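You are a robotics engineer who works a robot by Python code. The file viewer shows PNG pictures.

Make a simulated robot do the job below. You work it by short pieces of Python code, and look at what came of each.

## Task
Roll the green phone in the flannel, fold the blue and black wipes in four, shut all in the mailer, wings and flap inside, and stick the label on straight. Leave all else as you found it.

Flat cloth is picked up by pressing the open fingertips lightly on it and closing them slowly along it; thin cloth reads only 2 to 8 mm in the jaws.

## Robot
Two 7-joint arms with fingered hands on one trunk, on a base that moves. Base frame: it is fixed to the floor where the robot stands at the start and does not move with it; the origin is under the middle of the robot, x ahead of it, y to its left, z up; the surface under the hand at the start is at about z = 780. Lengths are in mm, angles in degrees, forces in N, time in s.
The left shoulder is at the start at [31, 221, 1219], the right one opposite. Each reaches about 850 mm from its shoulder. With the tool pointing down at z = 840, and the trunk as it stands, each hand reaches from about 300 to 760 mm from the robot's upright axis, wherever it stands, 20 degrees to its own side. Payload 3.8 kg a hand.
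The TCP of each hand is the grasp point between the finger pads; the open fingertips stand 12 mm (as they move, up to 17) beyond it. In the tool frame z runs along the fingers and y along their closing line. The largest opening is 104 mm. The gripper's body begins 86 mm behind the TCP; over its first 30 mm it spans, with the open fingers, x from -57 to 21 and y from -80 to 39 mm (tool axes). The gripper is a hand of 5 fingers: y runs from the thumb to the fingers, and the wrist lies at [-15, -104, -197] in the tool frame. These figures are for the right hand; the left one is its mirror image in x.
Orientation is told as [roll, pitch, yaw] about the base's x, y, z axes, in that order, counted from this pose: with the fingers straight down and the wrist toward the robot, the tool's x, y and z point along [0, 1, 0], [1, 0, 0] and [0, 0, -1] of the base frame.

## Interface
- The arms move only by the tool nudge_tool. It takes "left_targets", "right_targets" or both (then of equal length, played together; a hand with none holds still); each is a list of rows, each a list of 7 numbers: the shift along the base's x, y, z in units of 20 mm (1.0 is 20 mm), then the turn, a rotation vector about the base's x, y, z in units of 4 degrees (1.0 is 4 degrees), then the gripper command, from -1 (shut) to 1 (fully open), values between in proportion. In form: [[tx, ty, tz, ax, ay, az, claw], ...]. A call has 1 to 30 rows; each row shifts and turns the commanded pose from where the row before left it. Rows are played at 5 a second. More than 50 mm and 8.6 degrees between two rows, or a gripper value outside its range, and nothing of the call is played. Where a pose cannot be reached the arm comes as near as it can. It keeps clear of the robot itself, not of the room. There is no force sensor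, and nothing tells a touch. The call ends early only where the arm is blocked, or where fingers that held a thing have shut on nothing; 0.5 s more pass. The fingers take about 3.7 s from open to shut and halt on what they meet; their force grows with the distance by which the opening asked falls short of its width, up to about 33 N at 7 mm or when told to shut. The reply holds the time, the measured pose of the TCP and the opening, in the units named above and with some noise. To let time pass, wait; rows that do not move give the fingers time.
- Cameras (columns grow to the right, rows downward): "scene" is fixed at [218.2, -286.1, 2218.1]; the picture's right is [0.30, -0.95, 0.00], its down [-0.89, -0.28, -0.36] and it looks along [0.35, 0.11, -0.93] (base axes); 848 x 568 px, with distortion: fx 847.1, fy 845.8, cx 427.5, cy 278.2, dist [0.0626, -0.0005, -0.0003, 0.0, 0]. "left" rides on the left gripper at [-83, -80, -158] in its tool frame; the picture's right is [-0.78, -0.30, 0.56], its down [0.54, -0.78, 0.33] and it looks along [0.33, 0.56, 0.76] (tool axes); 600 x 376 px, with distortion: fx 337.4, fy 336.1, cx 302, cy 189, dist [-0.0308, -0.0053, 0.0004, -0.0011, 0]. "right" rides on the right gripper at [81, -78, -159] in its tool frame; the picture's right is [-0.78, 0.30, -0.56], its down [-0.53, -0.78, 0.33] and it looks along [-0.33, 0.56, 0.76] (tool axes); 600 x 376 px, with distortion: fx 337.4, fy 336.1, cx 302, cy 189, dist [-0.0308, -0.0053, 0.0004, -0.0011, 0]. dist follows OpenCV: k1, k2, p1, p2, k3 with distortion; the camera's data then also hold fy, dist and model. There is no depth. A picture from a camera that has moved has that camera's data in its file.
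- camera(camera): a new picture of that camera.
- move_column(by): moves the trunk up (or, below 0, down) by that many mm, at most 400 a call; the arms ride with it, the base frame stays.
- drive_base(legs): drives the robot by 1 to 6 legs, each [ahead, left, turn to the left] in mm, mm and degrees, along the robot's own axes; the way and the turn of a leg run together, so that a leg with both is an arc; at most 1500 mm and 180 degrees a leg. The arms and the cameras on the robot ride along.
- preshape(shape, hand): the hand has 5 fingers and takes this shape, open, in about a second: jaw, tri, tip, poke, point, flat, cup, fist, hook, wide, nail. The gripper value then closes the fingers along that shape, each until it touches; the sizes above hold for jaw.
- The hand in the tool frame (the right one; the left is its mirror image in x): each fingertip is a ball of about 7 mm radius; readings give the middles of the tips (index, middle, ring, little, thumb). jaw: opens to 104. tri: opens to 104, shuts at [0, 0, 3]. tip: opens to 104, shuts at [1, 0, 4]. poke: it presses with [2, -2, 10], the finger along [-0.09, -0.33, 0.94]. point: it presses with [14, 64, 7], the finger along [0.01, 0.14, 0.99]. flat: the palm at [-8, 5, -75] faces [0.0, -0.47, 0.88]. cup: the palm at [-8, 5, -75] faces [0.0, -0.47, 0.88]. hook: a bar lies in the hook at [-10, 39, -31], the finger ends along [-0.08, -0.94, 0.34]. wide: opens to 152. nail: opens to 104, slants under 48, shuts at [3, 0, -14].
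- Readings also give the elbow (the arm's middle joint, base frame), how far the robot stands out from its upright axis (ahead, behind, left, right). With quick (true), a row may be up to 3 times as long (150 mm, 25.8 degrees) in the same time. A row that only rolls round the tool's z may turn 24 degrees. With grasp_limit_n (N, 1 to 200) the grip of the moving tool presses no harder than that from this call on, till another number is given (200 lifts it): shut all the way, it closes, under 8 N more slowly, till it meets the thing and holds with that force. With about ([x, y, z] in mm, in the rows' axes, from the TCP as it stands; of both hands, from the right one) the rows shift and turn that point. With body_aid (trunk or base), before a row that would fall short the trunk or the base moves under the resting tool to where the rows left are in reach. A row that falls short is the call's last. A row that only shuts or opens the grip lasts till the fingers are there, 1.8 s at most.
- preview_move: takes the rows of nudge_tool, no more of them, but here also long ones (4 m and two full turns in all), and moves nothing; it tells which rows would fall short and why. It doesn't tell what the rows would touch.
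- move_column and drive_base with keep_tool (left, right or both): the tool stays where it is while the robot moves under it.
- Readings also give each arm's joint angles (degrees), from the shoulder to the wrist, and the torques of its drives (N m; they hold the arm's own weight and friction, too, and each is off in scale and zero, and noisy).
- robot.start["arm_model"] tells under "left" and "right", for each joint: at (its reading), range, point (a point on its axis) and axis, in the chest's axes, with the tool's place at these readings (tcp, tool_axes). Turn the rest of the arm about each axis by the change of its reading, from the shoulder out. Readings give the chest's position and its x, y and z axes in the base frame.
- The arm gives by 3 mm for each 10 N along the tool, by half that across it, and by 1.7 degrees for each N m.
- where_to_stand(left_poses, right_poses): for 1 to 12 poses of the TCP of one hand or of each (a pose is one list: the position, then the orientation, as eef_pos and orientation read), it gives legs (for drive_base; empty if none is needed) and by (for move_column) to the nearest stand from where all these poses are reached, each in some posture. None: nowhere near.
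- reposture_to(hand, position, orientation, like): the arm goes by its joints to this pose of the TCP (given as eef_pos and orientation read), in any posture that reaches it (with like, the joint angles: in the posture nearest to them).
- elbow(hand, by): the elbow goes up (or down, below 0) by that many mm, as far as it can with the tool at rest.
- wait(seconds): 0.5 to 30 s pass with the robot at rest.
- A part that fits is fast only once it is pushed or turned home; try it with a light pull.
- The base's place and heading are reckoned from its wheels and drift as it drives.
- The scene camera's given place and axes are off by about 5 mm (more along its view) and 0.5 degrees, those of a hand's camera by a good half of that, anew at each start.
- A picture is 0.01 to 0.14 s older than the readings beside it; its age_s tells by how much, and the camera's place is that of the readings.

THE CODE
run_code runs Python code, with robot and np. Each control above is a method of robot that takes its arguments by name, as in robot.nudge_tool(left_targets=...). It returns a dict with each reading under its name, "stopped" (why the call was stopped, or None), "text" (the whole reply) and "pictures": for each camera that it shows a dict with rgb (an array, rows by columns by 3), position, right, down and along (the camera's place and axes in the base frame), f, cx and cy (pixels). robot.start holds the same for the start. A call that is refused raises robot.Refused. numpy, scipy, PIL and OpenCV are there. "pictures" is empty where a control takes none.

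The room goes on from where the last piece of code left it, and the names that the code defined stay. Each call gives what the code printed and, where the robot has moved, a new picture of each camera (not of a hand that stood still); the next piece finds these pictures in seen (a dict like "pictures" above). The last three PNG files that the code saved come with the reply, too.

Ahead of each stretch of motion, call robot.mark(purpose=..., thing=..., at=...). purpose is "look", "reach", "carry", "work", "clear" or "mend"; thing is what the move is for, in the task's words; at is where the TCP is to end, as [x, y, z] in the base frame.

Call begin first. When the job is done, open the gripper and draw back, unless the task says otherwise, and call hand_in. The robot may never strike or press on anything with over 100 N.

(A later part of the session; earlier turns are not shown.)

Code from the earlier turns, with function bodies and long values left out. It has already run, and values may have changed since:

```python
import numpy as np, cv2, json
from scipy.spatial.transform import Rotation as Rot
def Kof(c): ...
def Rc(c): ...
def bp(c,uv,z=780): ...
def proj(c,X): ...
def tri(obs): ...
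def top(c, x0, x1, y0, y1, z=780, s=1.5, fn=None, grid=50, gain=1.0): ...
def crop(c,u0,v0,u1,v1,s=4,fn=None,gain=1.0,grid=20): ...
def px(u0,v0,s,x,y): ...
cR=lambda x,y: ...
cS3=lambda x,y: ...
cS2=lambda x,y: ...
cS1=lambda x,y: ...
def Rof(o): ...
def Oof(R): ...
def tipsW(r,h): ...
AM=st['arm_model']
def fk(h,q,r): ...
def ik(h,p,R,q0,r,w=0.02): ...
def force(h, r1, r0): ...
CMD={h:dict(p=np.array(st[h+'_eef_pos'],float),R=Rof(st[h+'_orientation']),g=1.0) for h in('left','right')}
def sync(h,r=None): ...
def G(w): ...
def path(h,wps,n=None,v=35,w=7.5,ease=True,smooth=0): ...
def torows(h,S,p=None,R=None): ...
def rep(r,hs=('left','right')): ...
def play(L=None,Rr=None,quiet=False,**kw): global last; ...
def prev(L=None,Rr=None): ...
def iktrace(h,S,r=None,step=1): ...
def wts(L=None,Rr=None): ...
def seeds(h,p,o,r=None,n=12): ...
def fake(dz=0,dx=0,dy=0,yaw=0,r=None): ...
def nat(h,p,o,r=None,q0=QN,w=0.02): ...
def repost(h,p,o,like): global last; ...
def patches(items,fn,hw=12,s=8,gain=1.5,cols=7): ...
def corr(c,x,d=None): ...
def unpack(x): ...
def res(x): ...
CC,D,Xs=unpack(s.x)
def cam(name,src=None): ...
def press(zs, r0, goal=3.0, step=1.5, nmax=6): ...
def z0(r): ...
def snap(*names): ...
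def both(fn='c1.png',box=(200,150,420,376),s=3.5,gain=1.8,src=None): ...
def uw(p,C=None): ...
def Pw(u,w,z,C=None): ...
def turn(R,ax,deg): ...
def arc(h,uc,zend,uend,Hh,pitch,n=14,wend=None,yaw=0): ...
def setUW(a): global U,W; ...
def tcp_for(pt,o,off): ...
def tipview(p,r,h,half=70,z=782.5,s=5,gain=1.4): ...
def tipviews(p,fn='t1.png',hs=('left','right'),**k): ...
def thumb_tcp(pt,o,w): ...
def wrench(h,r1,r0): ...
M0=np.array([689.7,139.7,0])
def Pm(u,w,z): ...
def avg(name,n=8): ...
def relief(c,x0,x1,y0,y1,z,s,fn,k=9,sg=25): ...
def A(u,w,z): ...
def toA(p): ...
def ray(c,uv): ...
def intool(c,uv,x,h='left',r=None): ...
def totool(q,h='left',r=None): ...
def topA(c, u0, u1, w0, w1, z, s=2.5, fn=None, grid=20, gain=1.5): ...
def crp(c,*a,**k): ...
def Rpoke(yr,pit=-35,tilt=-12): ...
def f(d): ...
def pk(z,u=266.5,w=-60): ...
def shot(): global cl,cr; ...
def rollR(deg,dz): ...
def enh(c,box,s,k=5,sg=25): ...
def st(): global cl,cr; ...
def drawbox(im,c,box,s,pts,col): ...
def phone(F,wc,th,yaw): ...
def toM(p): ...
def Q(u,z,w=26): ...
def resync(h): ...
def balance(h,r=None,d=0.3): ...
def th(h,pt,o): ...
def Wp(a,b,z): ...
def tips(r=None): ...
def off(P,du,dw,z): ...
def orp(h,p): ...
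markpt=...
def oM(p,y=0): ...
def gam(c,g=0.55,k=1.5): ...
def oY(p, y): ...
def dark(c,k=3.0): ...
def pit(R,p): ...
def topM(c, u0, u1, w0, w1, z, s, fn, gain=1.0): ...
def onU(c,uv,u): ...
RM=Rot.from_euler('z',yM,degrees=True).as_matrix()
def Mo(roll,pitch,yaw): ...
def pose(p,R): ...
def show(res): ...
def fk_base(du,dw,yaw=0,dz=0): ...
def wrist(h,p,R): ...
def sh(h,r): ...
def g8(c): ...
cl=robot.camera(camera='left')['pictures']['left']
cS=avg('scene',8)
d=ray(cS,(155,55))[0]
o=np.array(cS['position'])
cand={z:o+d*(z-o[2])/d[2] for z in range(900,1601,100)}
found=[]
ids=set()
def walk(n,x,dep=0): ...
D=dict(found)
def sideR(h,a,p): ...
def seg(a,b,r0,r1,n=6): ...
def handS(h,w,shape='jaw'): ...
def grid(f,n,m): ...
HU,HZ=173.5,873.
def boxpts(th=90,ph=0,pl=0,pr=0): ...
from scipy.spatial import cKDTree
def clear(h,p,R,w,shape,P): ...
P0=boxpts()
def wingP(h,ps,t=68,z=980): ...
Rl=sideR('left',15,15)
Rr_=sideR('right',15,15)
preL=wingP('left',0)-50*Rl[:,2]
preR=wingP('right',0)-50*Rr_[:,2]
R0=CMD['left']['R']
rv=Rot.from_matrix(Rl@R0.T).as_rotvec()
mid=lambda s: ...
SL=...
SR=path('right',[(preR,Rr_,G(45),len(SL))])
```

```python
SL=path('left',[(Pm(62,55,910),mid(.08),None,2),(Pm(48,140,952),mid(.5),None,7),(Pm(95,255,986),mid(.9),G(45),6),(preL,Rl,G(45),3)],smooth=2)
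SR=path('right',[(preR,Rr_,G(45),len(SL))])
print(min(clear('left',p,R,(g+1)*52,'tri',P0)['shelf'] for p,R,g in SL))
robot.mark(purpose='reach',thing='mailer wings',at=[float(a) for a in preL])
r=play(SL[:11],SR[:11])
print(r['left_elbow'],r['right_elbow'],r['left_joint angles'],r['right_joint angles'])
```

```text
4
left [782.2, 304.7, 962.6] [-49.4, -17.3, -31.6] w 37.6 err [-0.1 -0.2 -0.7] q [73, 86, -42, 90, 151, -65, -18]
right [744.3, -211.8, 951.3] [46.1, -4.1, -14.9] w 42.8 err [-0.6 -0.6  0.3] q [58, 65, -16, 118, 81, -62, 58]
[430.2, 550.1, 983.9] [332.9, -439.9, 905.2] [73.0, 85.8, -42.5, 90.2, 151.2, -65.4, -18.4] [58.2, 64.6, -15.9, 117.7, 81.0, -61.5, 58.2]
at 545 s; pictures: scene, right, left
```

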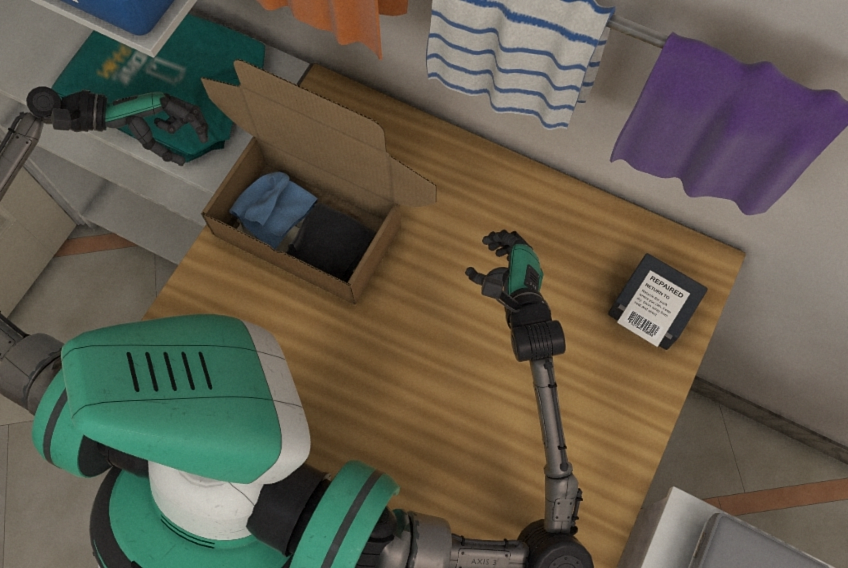

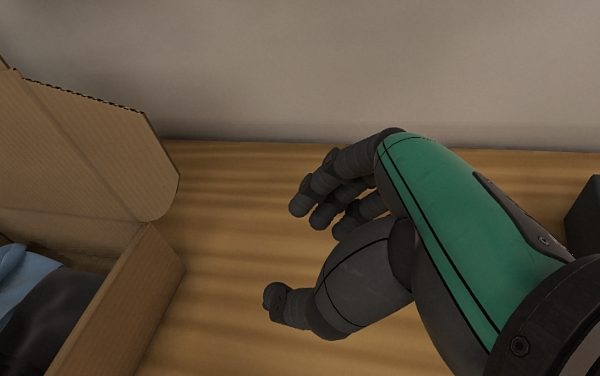

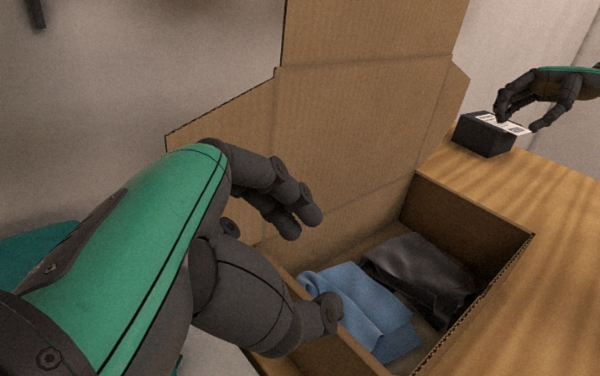

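```python
cS=avg('scene',8); cL=avg('left',8); cR=avg('right',8)
crp(cL,270,220,490,376,4,'l.png',gain=1.7)
crp(cS,220,160,380,290,6,'s.png',gain=1.6)
markpt(cR,[Pm(HU,-221,1002),Pm(HU,-221,944),Pm(HU,-135,1033),Pm(HU,-135,875)],(0,30,250,280),3.5,'r.png',1.6)
# bracket on the wall
dd=ray(cL,(38,28))[0];oo=np.array(cL['position'])
for t in(400,450,500,550,600): print(toA(oo+t*dd))
for p_ in(15,30,40):
    R_=sideR('right',15,p_);pre=wingP('right',0)-50*R_[:,2]
    S=path('right',[(pre,R_,None,7),(wingP('right',0),None,None,2),(wingP('right',40),sideR('right',30,p_),None,3),(wingP('right',75),sideR('right',45,p_),None,3),(wingP('right',115),sideR('right',40,p_),None,3)])
    print(p_);iktrace('right',S,step=3)
```

```text
[1024.6  491.8 1028. ]
[1073.4  485.8 1019.1]
[1122.2  479.7 1010.2]
[1171.   473.7 1001.2]
[1219.9  467.7  992.3]
15
0 [ 754. -200.  957.] [ 50.  -4. -17.] [ 58.  62. -17. 118.  79. -60.  62.] 0.0 0.0 elbow [ 340. -435.  897.]
3 [ 780. -167.  975.] [ 63.  -2. -21.] [ 59.  55. -18. 117.  71. -54.  74.] 0.0 0.0 elbow [ 363. -418.  873.]
6 [ 807. -133.  993.] [ 75.   0. -25.] [ 58.  46. -20. 117.  60. -49.  87.] 0.0 0.0 elbow [ 389. -391.  844.]
9 [813. -82. 980.] [ 75.   0. -30.] [ 58.  37. -25. 121.  39. -54. 100.] 0.0 0.0 elbow [ 414. -355.  819.]
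12 [781. -54. 980.] [ 75.   0. -45.] [ 57.  28. -32. 133.  10. -74. 117.] 0.0 0.0 elbow [ 428. -315.  794.]
15 [774. -14. 980.] [ 75.   0. -53.] [ 61.  18. -43. 131.  -8. -87. 123.] 0.0 0.0 elbow [ 460. -267.  791.]
17 [782.  16. 980.] [ 75.   0. -50.] [ 63.  15. -45. 128.  -7. -85. 123.] 0.0 0.0 elbow [ 470. -253.  794.]
30
0 [ 754. -199.  959.] [ 48.  -4. -17.] [ 61.  62. -18. 117.  78. -62.  62.] 0.0 0.0 elbow [ 347. -434.  900.]
3 [ 781. -164.  982.] [ 54.  -2. -21.] [ 68.  53. -23. 116.  69. -64.  74.] 0.0 0.0 elbow [ 388. -415.  890.]
6 [ 809. -129. 1005.] [ 60.   0. -25.] [ 74.  45. -28. 113.  61. -65.  84.] 0.0 0.0 elbow [ 426. -391.  885.]
9 [813. -82. 980.] [ 60.   0. -30.] [ 73.  39. -34. 118.  45. -68.  96.] 0.0 0.0 elbow [ 444. -368.  868.]
12 [781. -54. 980.] [ 60.   0. -45.] [ 75.  33. -41. 128.  24. -88. 116.] 0.0 0.0 elbow [ 468. -341.  864.]
15 [774. -14. 980.] [ 60.   0. -53.] [  80.   22.  -50.  126.   13. -101.  125.] 0.0 0.0 elbow [ 505. -295.  871.]
17 [782.  16. 980.] [ 60.   0. -50.] [ 82.  19. -52. 123.  13. -99. 124.] 0.0 0.0 elbow [ 514. -279.  873.]
40
0 [ 754. -199.  960.] [ 46.  -4. -16.] [ 63.  61. -19. 117.  77. -64.  63.] 0.0 0.0 elbow [ 352. -433.  901.]
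3 [ 783. -162.  986.] [ 48.  -2. -21.] [ 74.  51. -27. 114.  67. -71.  73.] 0.0 0.0 elbow [ 406. -410.  901.]
6 [ 811. -124. 1012.] [ 50.   0. -25.] [ 83.  42. -33. 110.  60. -76.  82.] 0.0 0.0 elbow [ 453. -381.  912.]
9 [813. -82. 980.] [ 50.   0. -30.] [ 81.  38. -38. 114.  47. -78.  93.] 0.0 0.0 elbow [ 466. -363.  896.]
12 [781. -54. 980.] [ 50.   0. -45.] [ 85.  32. -45. 123.  32. -96. 113.] 0.0 0.0 elbow [ 489. -339.  900.]
15 [774. -14. 980.] [ 50.   0. -53.] [  89.   22.  -53.  121.   23. -107.  123.] 0.0 0.0 elbow [ 522. -293.  911.]
17 [782.  16. 980.] [ 50.   0. -50.] [  91.   18.  -54.  117.   23. -105.  122.] 0.0 0.0 elbow [ 531. -276.  913.]
at 545 s; pictures: l.png, s.png, r.png
```

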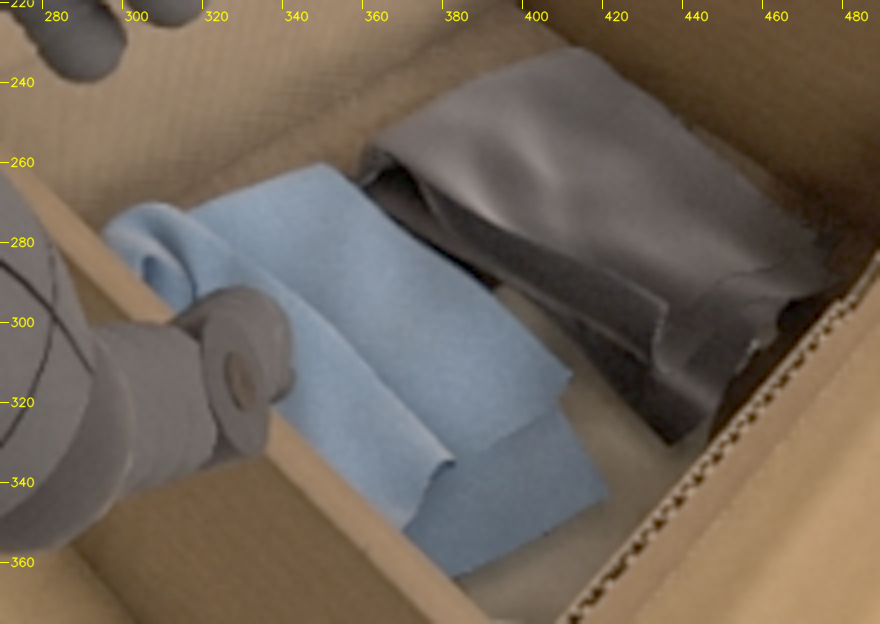

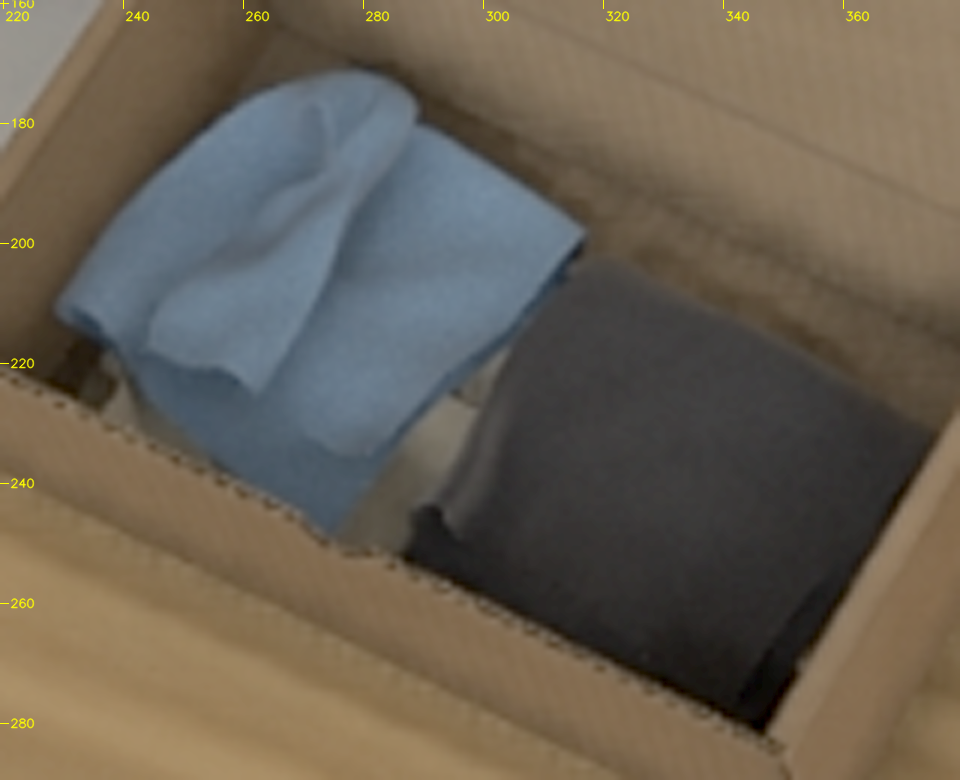

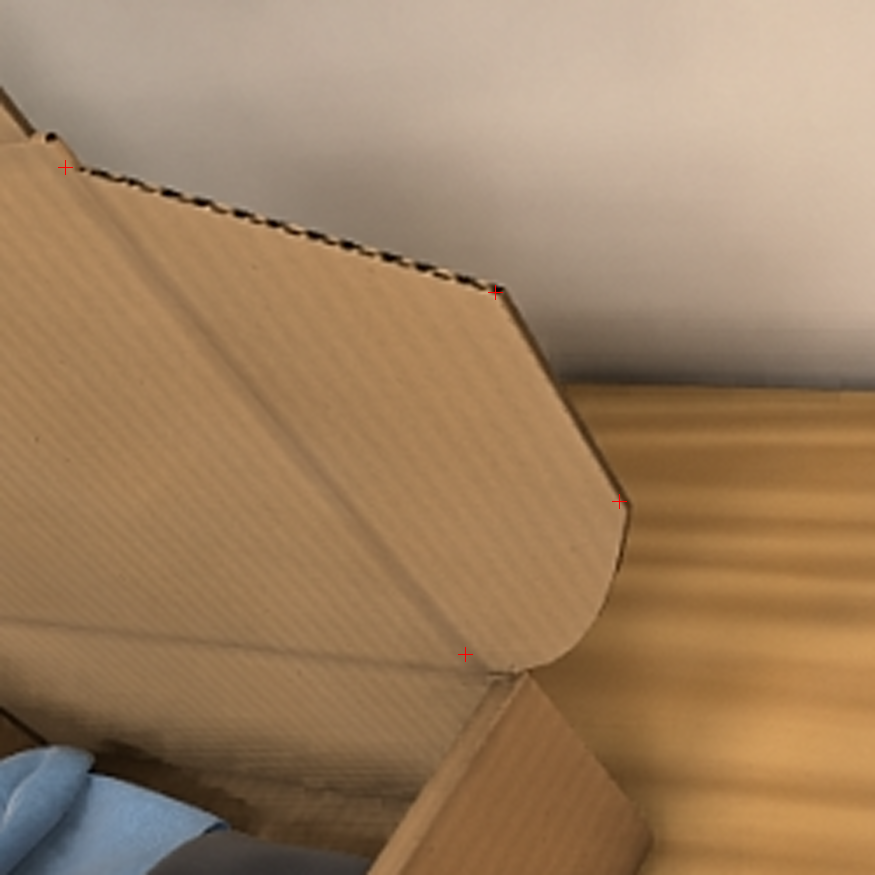

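```python
cl0=corr(dict(cl),CC['L'])
crp(cl0,290,195,510,376,4,'a.png',gain=1.7)
crp(cR,0,220,100,340,7,'b.png',gain=2.0)
crp(D['cl_old'],295,190,445,350,6,'c.png',gain=1.3)
X,e=tri([(cS,(262,224)),(cL,(382,335))]);print(toM(X),e)
X,e=tri([(cS,(281,235)),(cL,(412,313))]);print(toM(X),e)
X,e=tri([(cS,(317,198)),(cL,(350,260))]);print(toM(X),e)
print([n for n,c in found])
```

```text
[ 46.   67.9 809.7] [3.3, 3.3]
[ 40.7  24.3 814.8] [3.8, 3.8]
[139.4   7.6 800.8] [4.5, 4.5]
["seen['right']", "seen['left']", 'L0', 'R0', 'cL', 'R2', 'R3', 'R4', 'L4', "IM['L2']", "IM['R1']", 'it[1][1]', 'Lp', "P5['left']", "P5['right']", "P6['left']", "P6['right']", "P8['right']", "P9['left']", "P9['right']", "P11['left']", "P11['right']", "P12['left']", "P12['right']", 'cl', 'cr', 'cl0', 'cm', 'cr_', 'cl_old', 'cl2', 'cl3']
at 545 s; pictures: a.png, b.png, c.png
```

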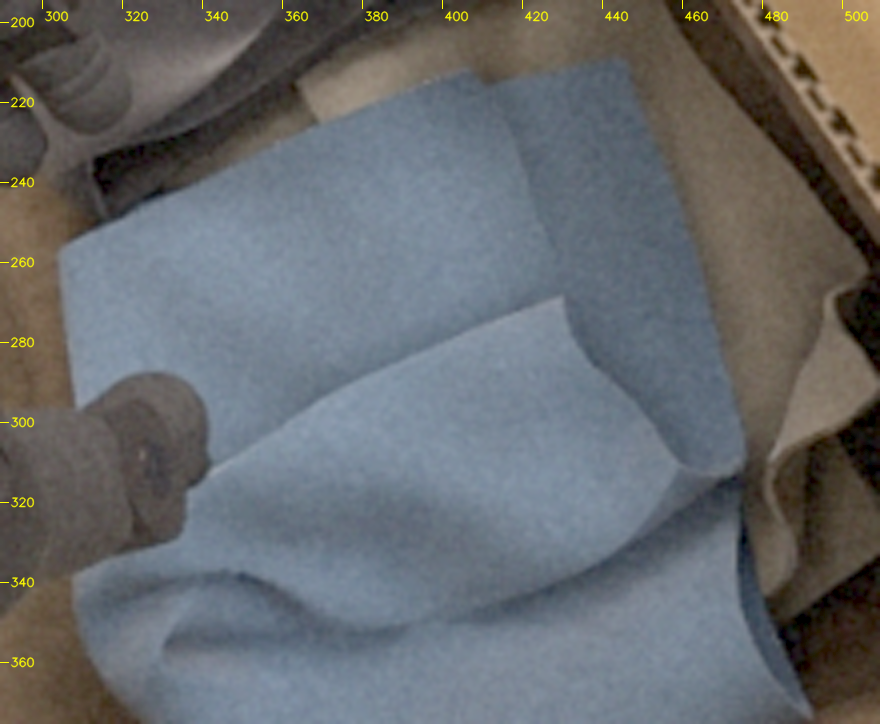

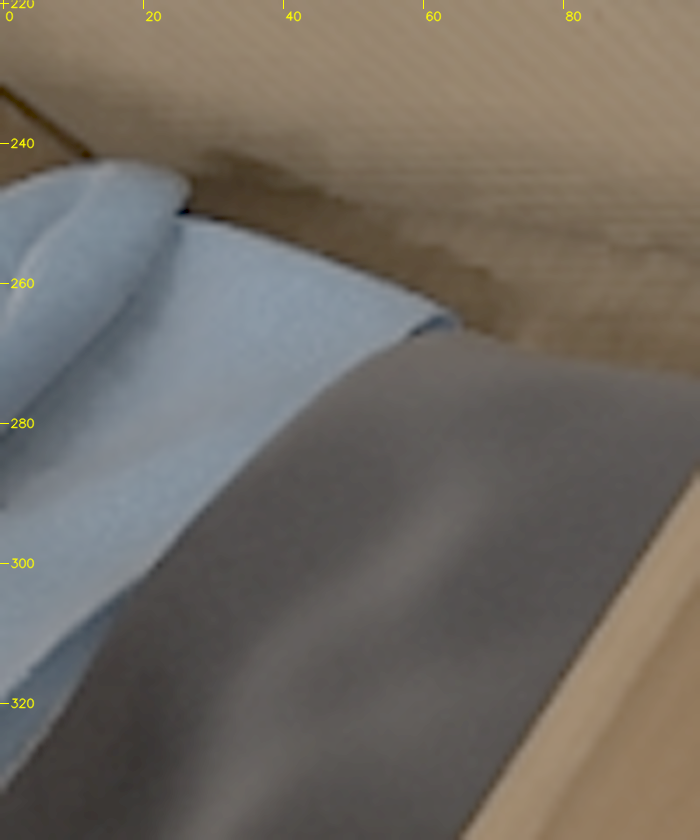

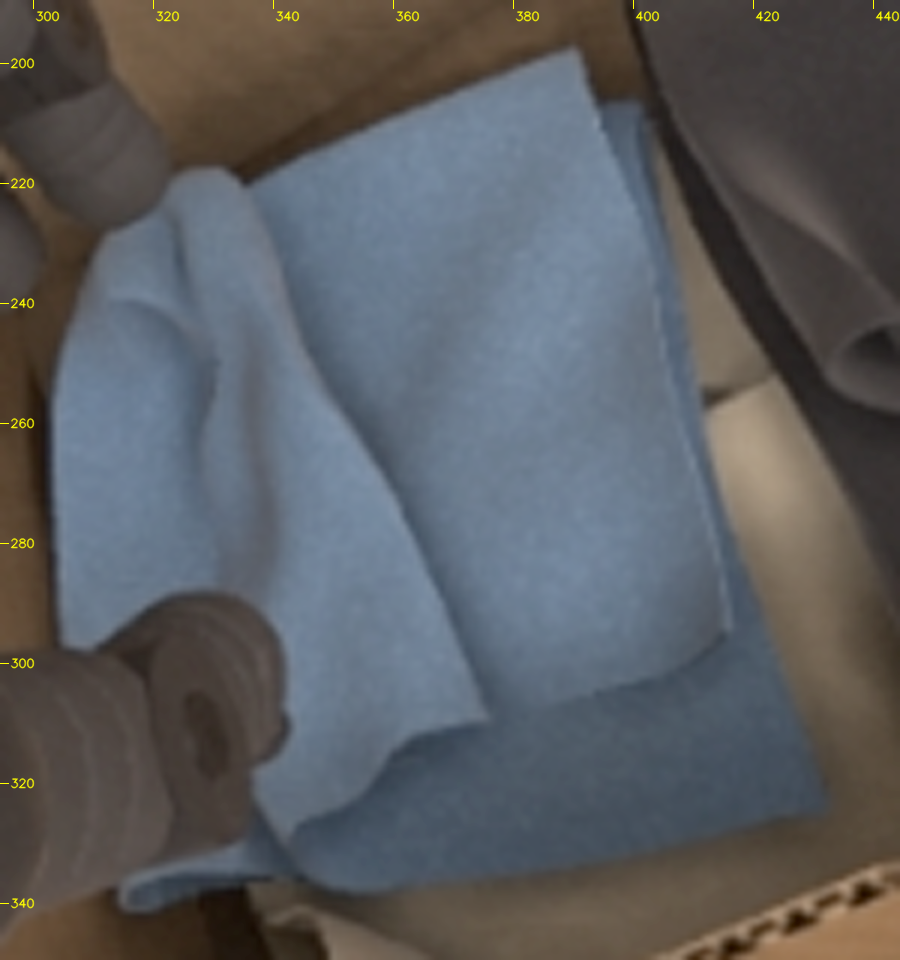

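```python
co=D['cl_old']
for nm_,obs in(('tip',[(cS,(262,224)),(cl0,(430,268)),(co,(375,309))]),('crest',[(cS,(245,218)),(cl0,(460,311)),(co,(342,329))]),('Tcorner',[(cS,(281,235)),(cl0,(408,212)),(co,(415,294))]),('Tback',[(cS,(317,198)),(cl0,(304,257)),(co,(390,197))]),('Bcorner',[(cl0,(445,209)),(co,(432,323)),(cL,(421,343))])):
    X,e=tri(obs);print(nm_,toM(X),e)
    X,e=tri(obs[1:]);print('   ',toM(X),e)
def dens(P,n=30):
    P=np.array(P,float);return np.concatenate([np.linspace(P[i],P[i+1],n) for i in range(len(P)-1)])
def curve(c1,P1,c2,P2):
    Q=dens(P2)
    for p in P1:
        best=min(((tri([(c1,p),(c2,q)])) for q in Q),key=lambda t:t[1][0]);print(p,toM(best[0]),best[1])
eS=[(262,224),(268,215),(273,207),(276,199),(280,192),(287,182)]
e0=[(430,268),(410,275),(390,284),(370,294),(355,304),(341,313)]
eo=[(375,309),(369,293),(362,275),(353,260),(345,247),(339,230)]
print('cl0-S');curve(cl0,e0,cS,eS)
print('cl0-old');curve(cl0,e0,co,eo)
eL=[(382,335),(370,322),(358,309),(347,298),(335,289),(318,275)]
print('cl0-L');curve(cl0,e0,cL,eL)
for c in(cS,cl0,co,cL,cR): print(toM(c['position']))
```

```text
tip [ 46.1  64.4 814. ] [2.4, 2.4, 2.2]
    [ 46.   63.8 809.9] [1.6, 1.6]
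crest [ 40.9  96.4 821. ] [1.2, 1.8, 0.9]
    [ 40.6  96.5 819.7] [1.2, 1.2]
Tcorner [ 41.3  23.7 817.4] [2.5, 3.5, 1.0]
    [ 40.2  23.9 816.8] [2.3, 2.3]
Tback [139.9   6.3 803.6] [3.1, 3.7, 0.9]
    [138.7   5.8 802.8] [2.2, 2.2]
Bcorner [ 17.5  27.  790.6] [1.4, 3.8, 3.0]
    [ 18.   27.5 790. ] [3.3, 3.3]
cl0-S
(430, 268) [ 45.2  65.4 816.9] [1.9, 1.9]
(410, 275) [ 56.7  64.5 818.1] [0.1, 0.1]
(390, 284) [ 71.7  64.  819. ] [0.1, 0.1]
(370, 294) [ 87.2  64.3 820.2] [0.0, 0.0]
(355, 304) [ 99.6  66.2 822. ] [0.1, 0.1]
(341, 313) [112.3  67.3 821.3] [0.0, 0.0]
cl0-old
(430, 268) [ 46.   63.8 809.9] [1.6, 1.6]
(410, 275) [ 58.3  62.8 811.6] [0.1, 0.1]
(390, 284) [ 73.6  62.2 812.2] [0.0, 0.0]
(370, 294) [ 89.1  62.8 814.6] [0.1, 0.1]
(355, 304) [102.   64.6 815.6] [0.1, 0.1]
(341, 313) [114.6  66.  816.1] [0.1, 0.1]
cl0-L
(430, 268) [ 45.8  61.8 800.5] [0.0, 0.0]
(410, 275) [ 60.7  59.8 800.4] [0.0, 0.0]
(390, 284) [ 76.3  59.8 803. ] [0.1, 0.1]
(370, 294) [ 92.5  60.4 805.6] [0.1, 0.1]
(355, 304) [105.7  62.4 807. ] [0.0, 0.0]
(341, 313) [118.4  63.9 807.9] [0.2, 0.2]
[-391.9 -496.3 2212.6]
[   6.8  123.5 1045.5]
[ -29.7  -42.5 1107.2]
[ -22.   286.  1099.6]
[  13.6 -389.4 1115.3]
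at 545 s; pictures: none, as the robot has not moved
```

```python
R90=Mo(0,0,90)
R0=CMD['right']['R'];rv=Rot.from_matrix(R90@R0.T).as_rotvec();print(np.degrees(np.linalg.norm(rv)))
mid=lambda s:Rot.from_rotvec(rv*s).as_matrix()@R0
SR=path('right',[(Pm(72,-120,950),mid(.7),G(24),10),(Pm(68,30,915),R90,G(16),5),(Pm(68,58,880),R90,G(16),2),(Pm(68,58,845),R90,G(16),2)],smooth=2)
for p,R,g in SR[::2]: print(toM(p),clear('right',p,R,(g+1)*52,'jaw',P0))
print(clear('right',Pm(68,58,820),R90,16,'jaw',P0));print(clear('right',Pm(68,81,818),Mo(0,0,90),62,'jaw',P0))
iktrace('right',SR+[[Pm(68,58,820),R90,0],[Pm(68,81,818),R90,0]],step=3)
prev(None,SR);
```

```text
101.96945301826474
[ 109.1 -315.   950.9] {'lid': (169, 'f0'), 'flap': (189, 'f0'), 'wl': (437, 'f0'), 'wr': (87, 'f0'), 'walls': (171, 'f0'), 'shelf': 507}
[ 100.8 -271.7  950.7] {'lid': (126, 'f0'), 'flap': (148, 'f0'), 'wl': (390, 'f0'), 'wr': (56, 'f0'), 'walls': (130, 'f0'), 'shelf': 470}
[  92.6 -228.4  950.5] {'lid': (92, 'f0'), 'flap': (102, 'f0'), 'wl': (345, 'f0'), 'wr': (33, 'f1'), 'walls': (95, 'f0'), 'shelf': 431}
[  84.4 -185.   950.3] {'lid': (59, 'f1'), 'flap': (73, 'f0'), 'wl': (303, 'f0'), 'wr': (18, 'f3'), 'walls': (71, 'f1'), 'shelf': 385}
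[  76.3 -141.2  949.7] {'lid': (27, 'f3'), 'flap': (41, 'palm'), 'wl': (256, 'f0'), 'wr': (26, 'f3'), 'walls': (62, 'thumb'), 'shelf': 333}
[ 71.4 -89.5 942.6] {'lid': (32, 'palm'), 'flap': (32, 'palm'), 'wl': (205, 'f1'), 'wr': (40, 'palm'), 'walls': (63, 'thumb'), 'shelf': 282}
[ 69.6 -30.  929. ] {'lid': (39, 'palm'), 'flap': (40, 'palm'), 'wl': (140, 'f3'), 'wr': (67, 'palm'), 'walls': (76, 'thumb'), 'shelf': 231}
[ 68.3  24.  911.1] {'lid': (48, 'palm'), 'flap': (42, 'wrist'), 'wl': (88, 'f3'), 'wr': (82, 'wrist'), 'walls': (63, 'f0'), 'shelf': 188}
[ 68.   52.7 880. ] {'lid': (49, 'palm'), 'flap': (43, 'wrist'), 'wl': (68, 'f3'), 'wr': (83, 'wrist'), 'walls': (55, 'f0'), 'shelf': 184}
[ 68.  58. 845.] {'lid': (43, 'wrist'), 'flap': (43, 'wrist'), 'wl': (65, 'f3'), 'wr': (79, 'wrist'), 'walls': (36, 'f2'), 'shelf': 199}
{'lid': (43, 'wrist'), 'flap': (45, 'wrist'), 'wl': (66, 'f3'), 'wr': (79, 'wrist'), 'walls': (34, 'f2'), 'shelf': 215}
{'lid': (43, 'wrist'), 'flap': (46, 'wrist'), 'wl': (54, 'f3'), 'wr': (96, 'wrist'), 'walls': (1, 'f2'), 'shelf': 200}
0 [ 744. -189.  951.] [43. -6. -9.] [ 62.  61. -19. 117.  81. -64.  52.] 0.0 0.0 elbow [ 351. -433.  899.]
3 [ 743. -123.  951.] [ 33. -11.  11.] [ 72.  50. -28. 113.  83. -70.  35.] 0.0 0.0 elbow [ 408. -405.  891.]
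6 [742. -57. 950.] [ 22. -12.  32.] [ 82.  38. -36. 107.  84. -76.  19.] 0.0 0.0 elbow [ 464. -366.  900.]
9 [742.  12. 947.] [ 12. -10.  53.] [ 90.  25. -44.  97.  85. -82.   4.] 0.0 0.0 elbow [ 515. -312.  921.]
12 [753.  98. 929.] [ 4. -5. 70.] [ 97.   9. -52.  82.  84. -83. -11.] 0.0 0.0 elbow [ 552. -235.  946.]
15 [764. 170. 897.] [ 0.  0. 80.] [101.  -5. -58.  66.  82. -82. -24.] 0.0 0.0 elbow [ 562. -163.  963.]
18 [766. 185. 845.] [ 0.  0. 80.] [ 96.  -6. -61.  65.  80. -77. -25.] 0.0 0.0 elbow [ 559. -156.  939.]
20 [770. 208. 818.] [ 0.  0. 80.] [ 95. -10. -63.  60.  78. -74. -27.] 0.0 0.0 elbow [ 556. -136.  932.]
every row is in reach
right fingertips at the last pose, as now bent (base frame): [[766.0, 215.0, 841.0], [783.0, 212.0, 841.0], [799.0, 209.0, 844.0], [815.0, 209.0, 857.0], [762.0, 157.0, 842.0]]
at 545 s; pictures: scene
```

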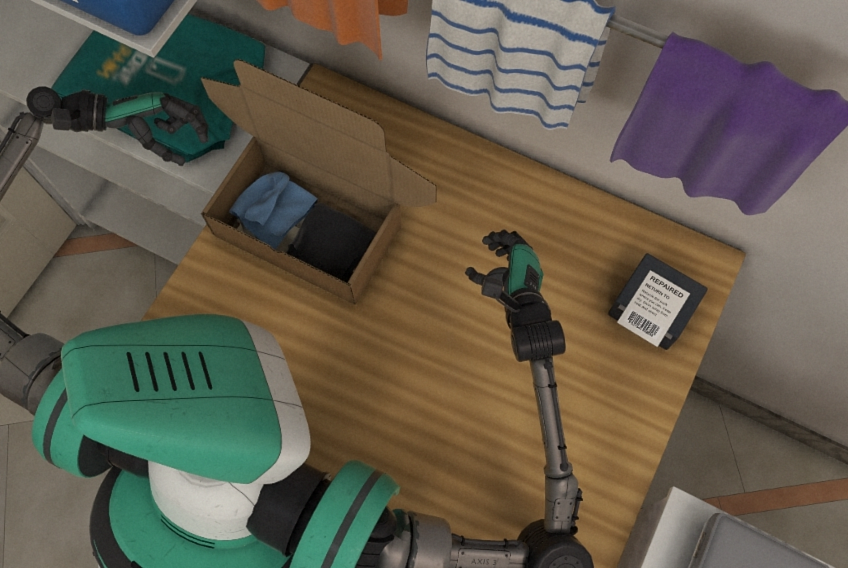

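```python
SR=path('right',[(Pm(58,-120,950),mid(.7),G(24),10),(Pm(66,30,915),R90,G(16),5),(Pm(68,58,880),R90,G(16),2),(Pm(68,58,845),R90,G(16),2)],smooth=2)
robot.mark(purpose='mend',thing='blue wipe',at=[float(a) for a in Pm(68,58,822)])
r=play(None,SR)
r0=r;r0['right_z0']=845.
print([toM(p) for p in tipsW(r,'right')],r['right_elbow'])
cR=avg('right',6);cL=avg('left',6)
crp(cR,150,130,420,376,3.5,'r.png',gain=1.7)
crp(cL,270,160,490,376,4,'l.png',gain=1.7)
```

```text
right [766.7, 185.6, 845.4] [0.0, 0.0, 80.3] w 17.2 err [0.2 0.1 0.4] q [107, -2, -76, 66, 96, -68, -25]
[array([ 62.5,  74.1, 841.8]), array([ 78.7,  73.7, 841.9]), array([ 94.5,  74.3, 845.7]), array([110.6,  76.5, 857.5]), array([ 68.2,  43.2, 842.6])] [563.0, -175.1, 981.8]
at 550 s; pictures: scene, right, r.png, l.png
```

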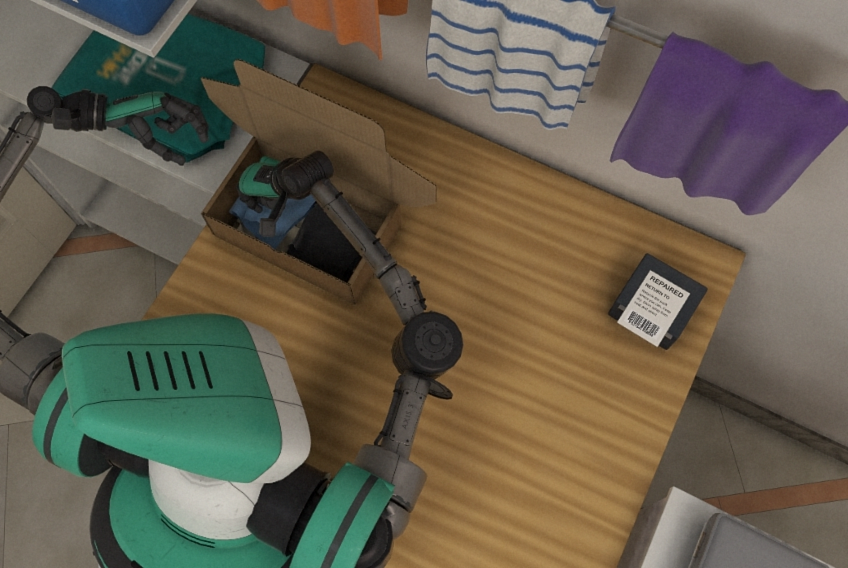

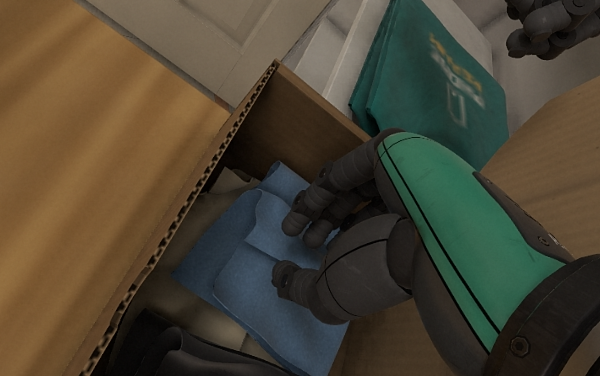

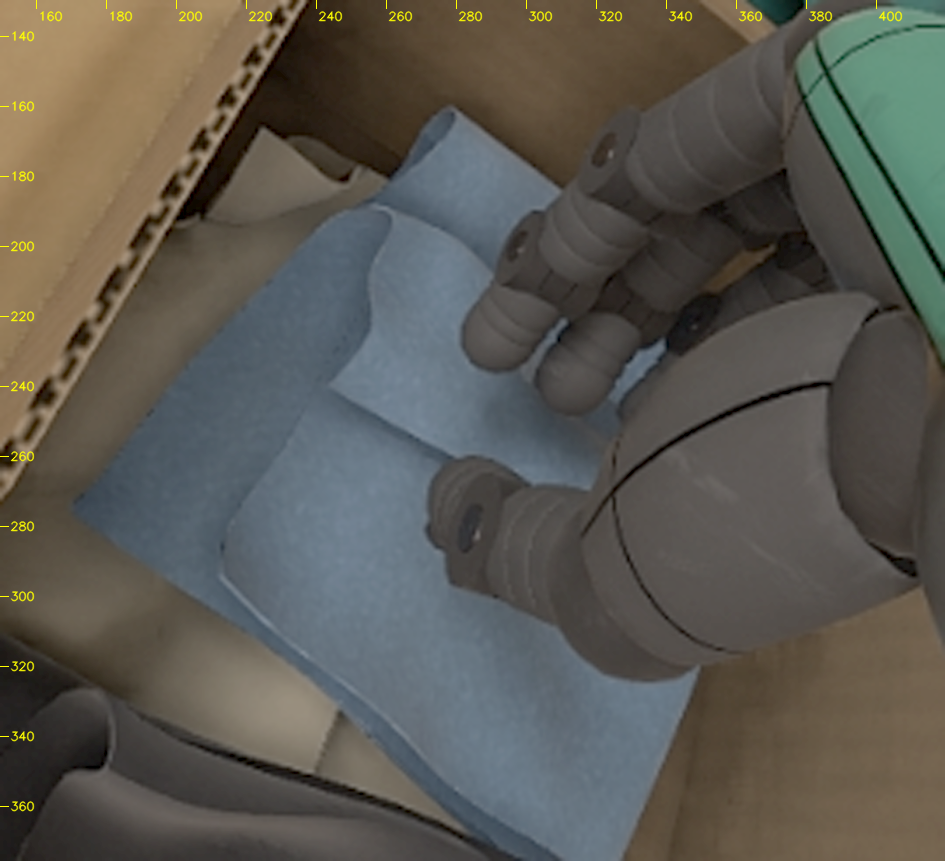

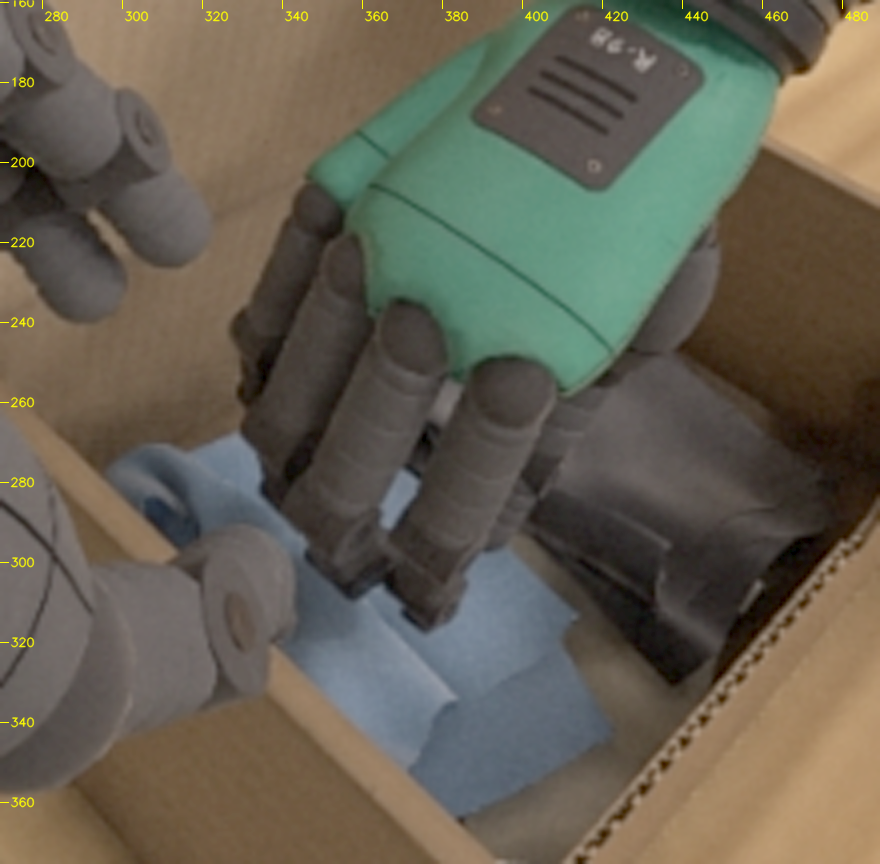

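```python
for nm_,obs in(('tip',[(cR,(244,240)),(cl0,(430,268))]),('crest',[(cR,(262,189)),(cl0,(460,311))]),('Tcorner',[(cR,(213,292)),(cl0,(408,212))]),('dark corner',[(cR,(171,276)),(cl0,(445,209))]),('tube',[(cR,(278,160)),(cl0,(493,373))])):
    X,e=tri(obs);print(nm_,toM(X),e)
curve(cR,[(244,240),(256,247),(268,254),(279,260),(300,264),(315,267)],cl0,e0)
T=tipsW(r,'right')
markpt(cR,list(T)+[Pm(62.5,74,z) for z in(830,820,810)]+[Pm(68,43,z) for z in(830,820,810)],(200,170,360,330),6,'r.png',1.7)
```

```text
tip [ 46.7  63.6 810.3] [2.5, 2.5]
crest [ 40.7  96.6 821.7] [1.6, 1.6]
Tcorner [ 40.3  24.2 818.1] [2.6, 2.6]
dark corner [ 19.1  27.  795.2] [2.7, 2.7]
tube [ 43.6 130.9 813.7] [2.8, 2.8]
(244, 240) [ 49.3  63.5 809.9] [0.1, 0.1]
(256, 247) [ 58.2  62.7 811.6] [0.0, 0.0]
(268, 254) [ 67.7  62.5 812.1] [0.0, 0.0]
(279, 260) [ 76.2  62.3 812.9] [0.1, 0.1]
(300, 264) [ 88.6  64.3 819.9] [0.0, 0.0]
(315, 267) [ 98.2  66.4 823.3] [0.1, 0.1]
at 550 s; pictures: r.png
```

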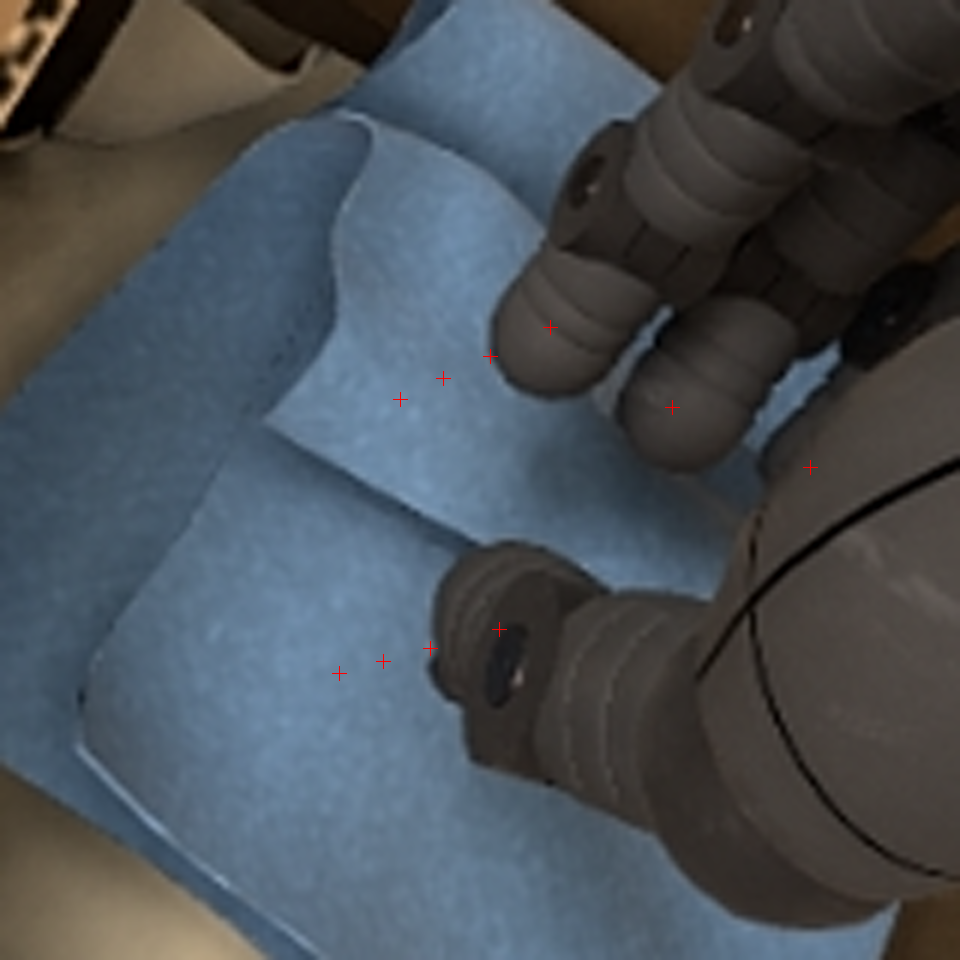

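```python
r=play(None,path('right',[(Pm(68,56,828),None,None,2),(Pm(68,56,821),None,None,2)]),quiet=True)
print(force('right',r,r0).round(1),r['right_eef_pos'])
r0=r;r0['right_z0']=821.
r=press({'right':818.},r0,goal=2.5,step=2,nmax=6)
print([toM(p) for p in tipsW(r,'right')],r['right_gripper_width'])
cR=avg('right',6);crp(cR,150,130,420,376,3.5,'r.png',gain=1.7)
```

```text
[-0.9 -1.9  0.6] [766.3, 183.6, 820.6]
right 818.0 e 0.0 F [ 1.7  1.2 -0.6]
right 816.0 e 0.5 F [ 1.6  0.6 -0.8]
right 814.0 e 0.4 F [ 0.8 -0.6  0.3]
right 812.0 e 0.7 F [ 0.6 -0.3  0.4]
right 810.0 e 1.6 F [0.5 0.3 1.6]
[array([ 62.5,  72.4, 807.6]), array([ 78.7,  72.1, 807.7]), array([ 94.5,  72.7, 811.5]), array([110.6,  74.9, 823.4]), array([ 69. ,  40.4, 808. ])] 15.1
at 555 s; pictures: scene, right, r.png
```

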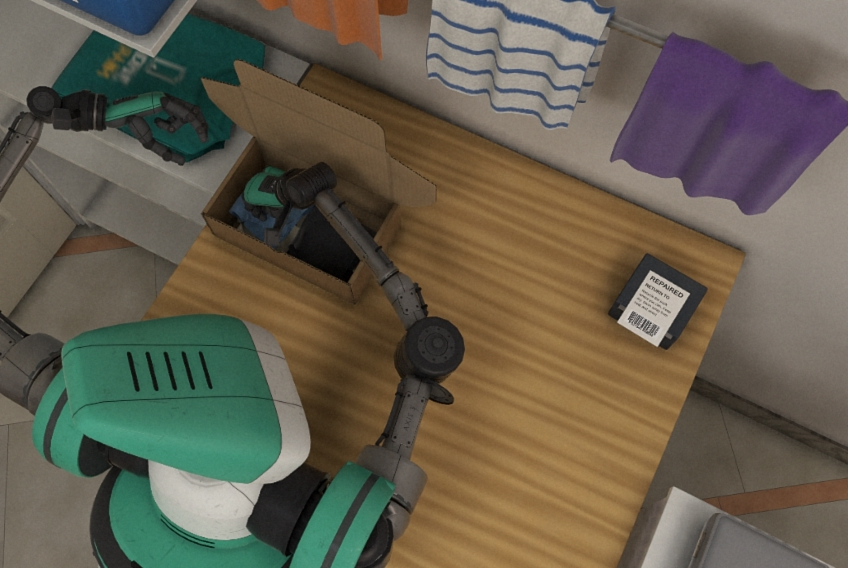

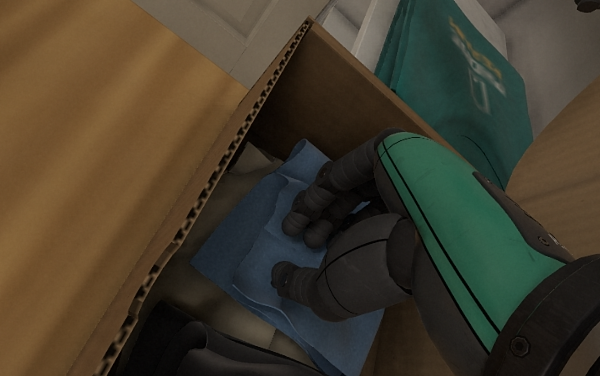

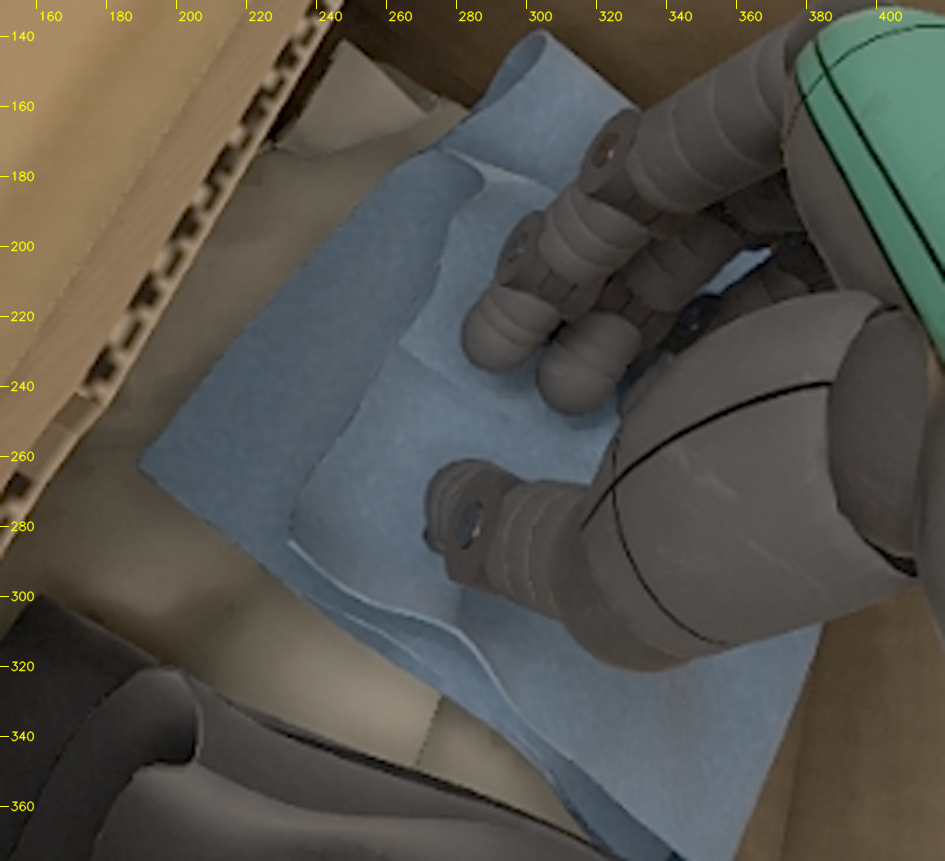

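```python
robot.mark(purpose='work',thing='blue wipe',at=[float(a) for a in Pm(68,79,810)])
r=play(None,path('right',[(Pm(68,56+13,810),None,G(42),6)]))
print([toM(p) for p in tipsW(r,'right')],r['right_gripper_width'],force('right',r,r0).round(1))
cR=avg('right',6);crp(cR,150,110,420,356,3.5,'r.png',gain=1.7)
cL=avg('left',6);crp(cL,270,200,490,376,4,'l.png',gain=1.7)
```

```text
right [769.0, 195.9, 810.1] [-0.1, 0.0, 80.3] w 43.6 err [ 0.7 -0.4  0.1] q [108, -3, -84, 64, 101, -61, -27]
[array([ 62.9,  96.2, 806.5]), array([ 79.7,  95.9, 805.5]), array([ 96.6,  97.1, 810.4]), array([112. ,  98.7, 821.8]), array([ 69.2,  36.5, 807.3])] 43.6 [-0.6  0.2  0.6]
at 557 s; pictures: scene, right, r.png, l.png
```

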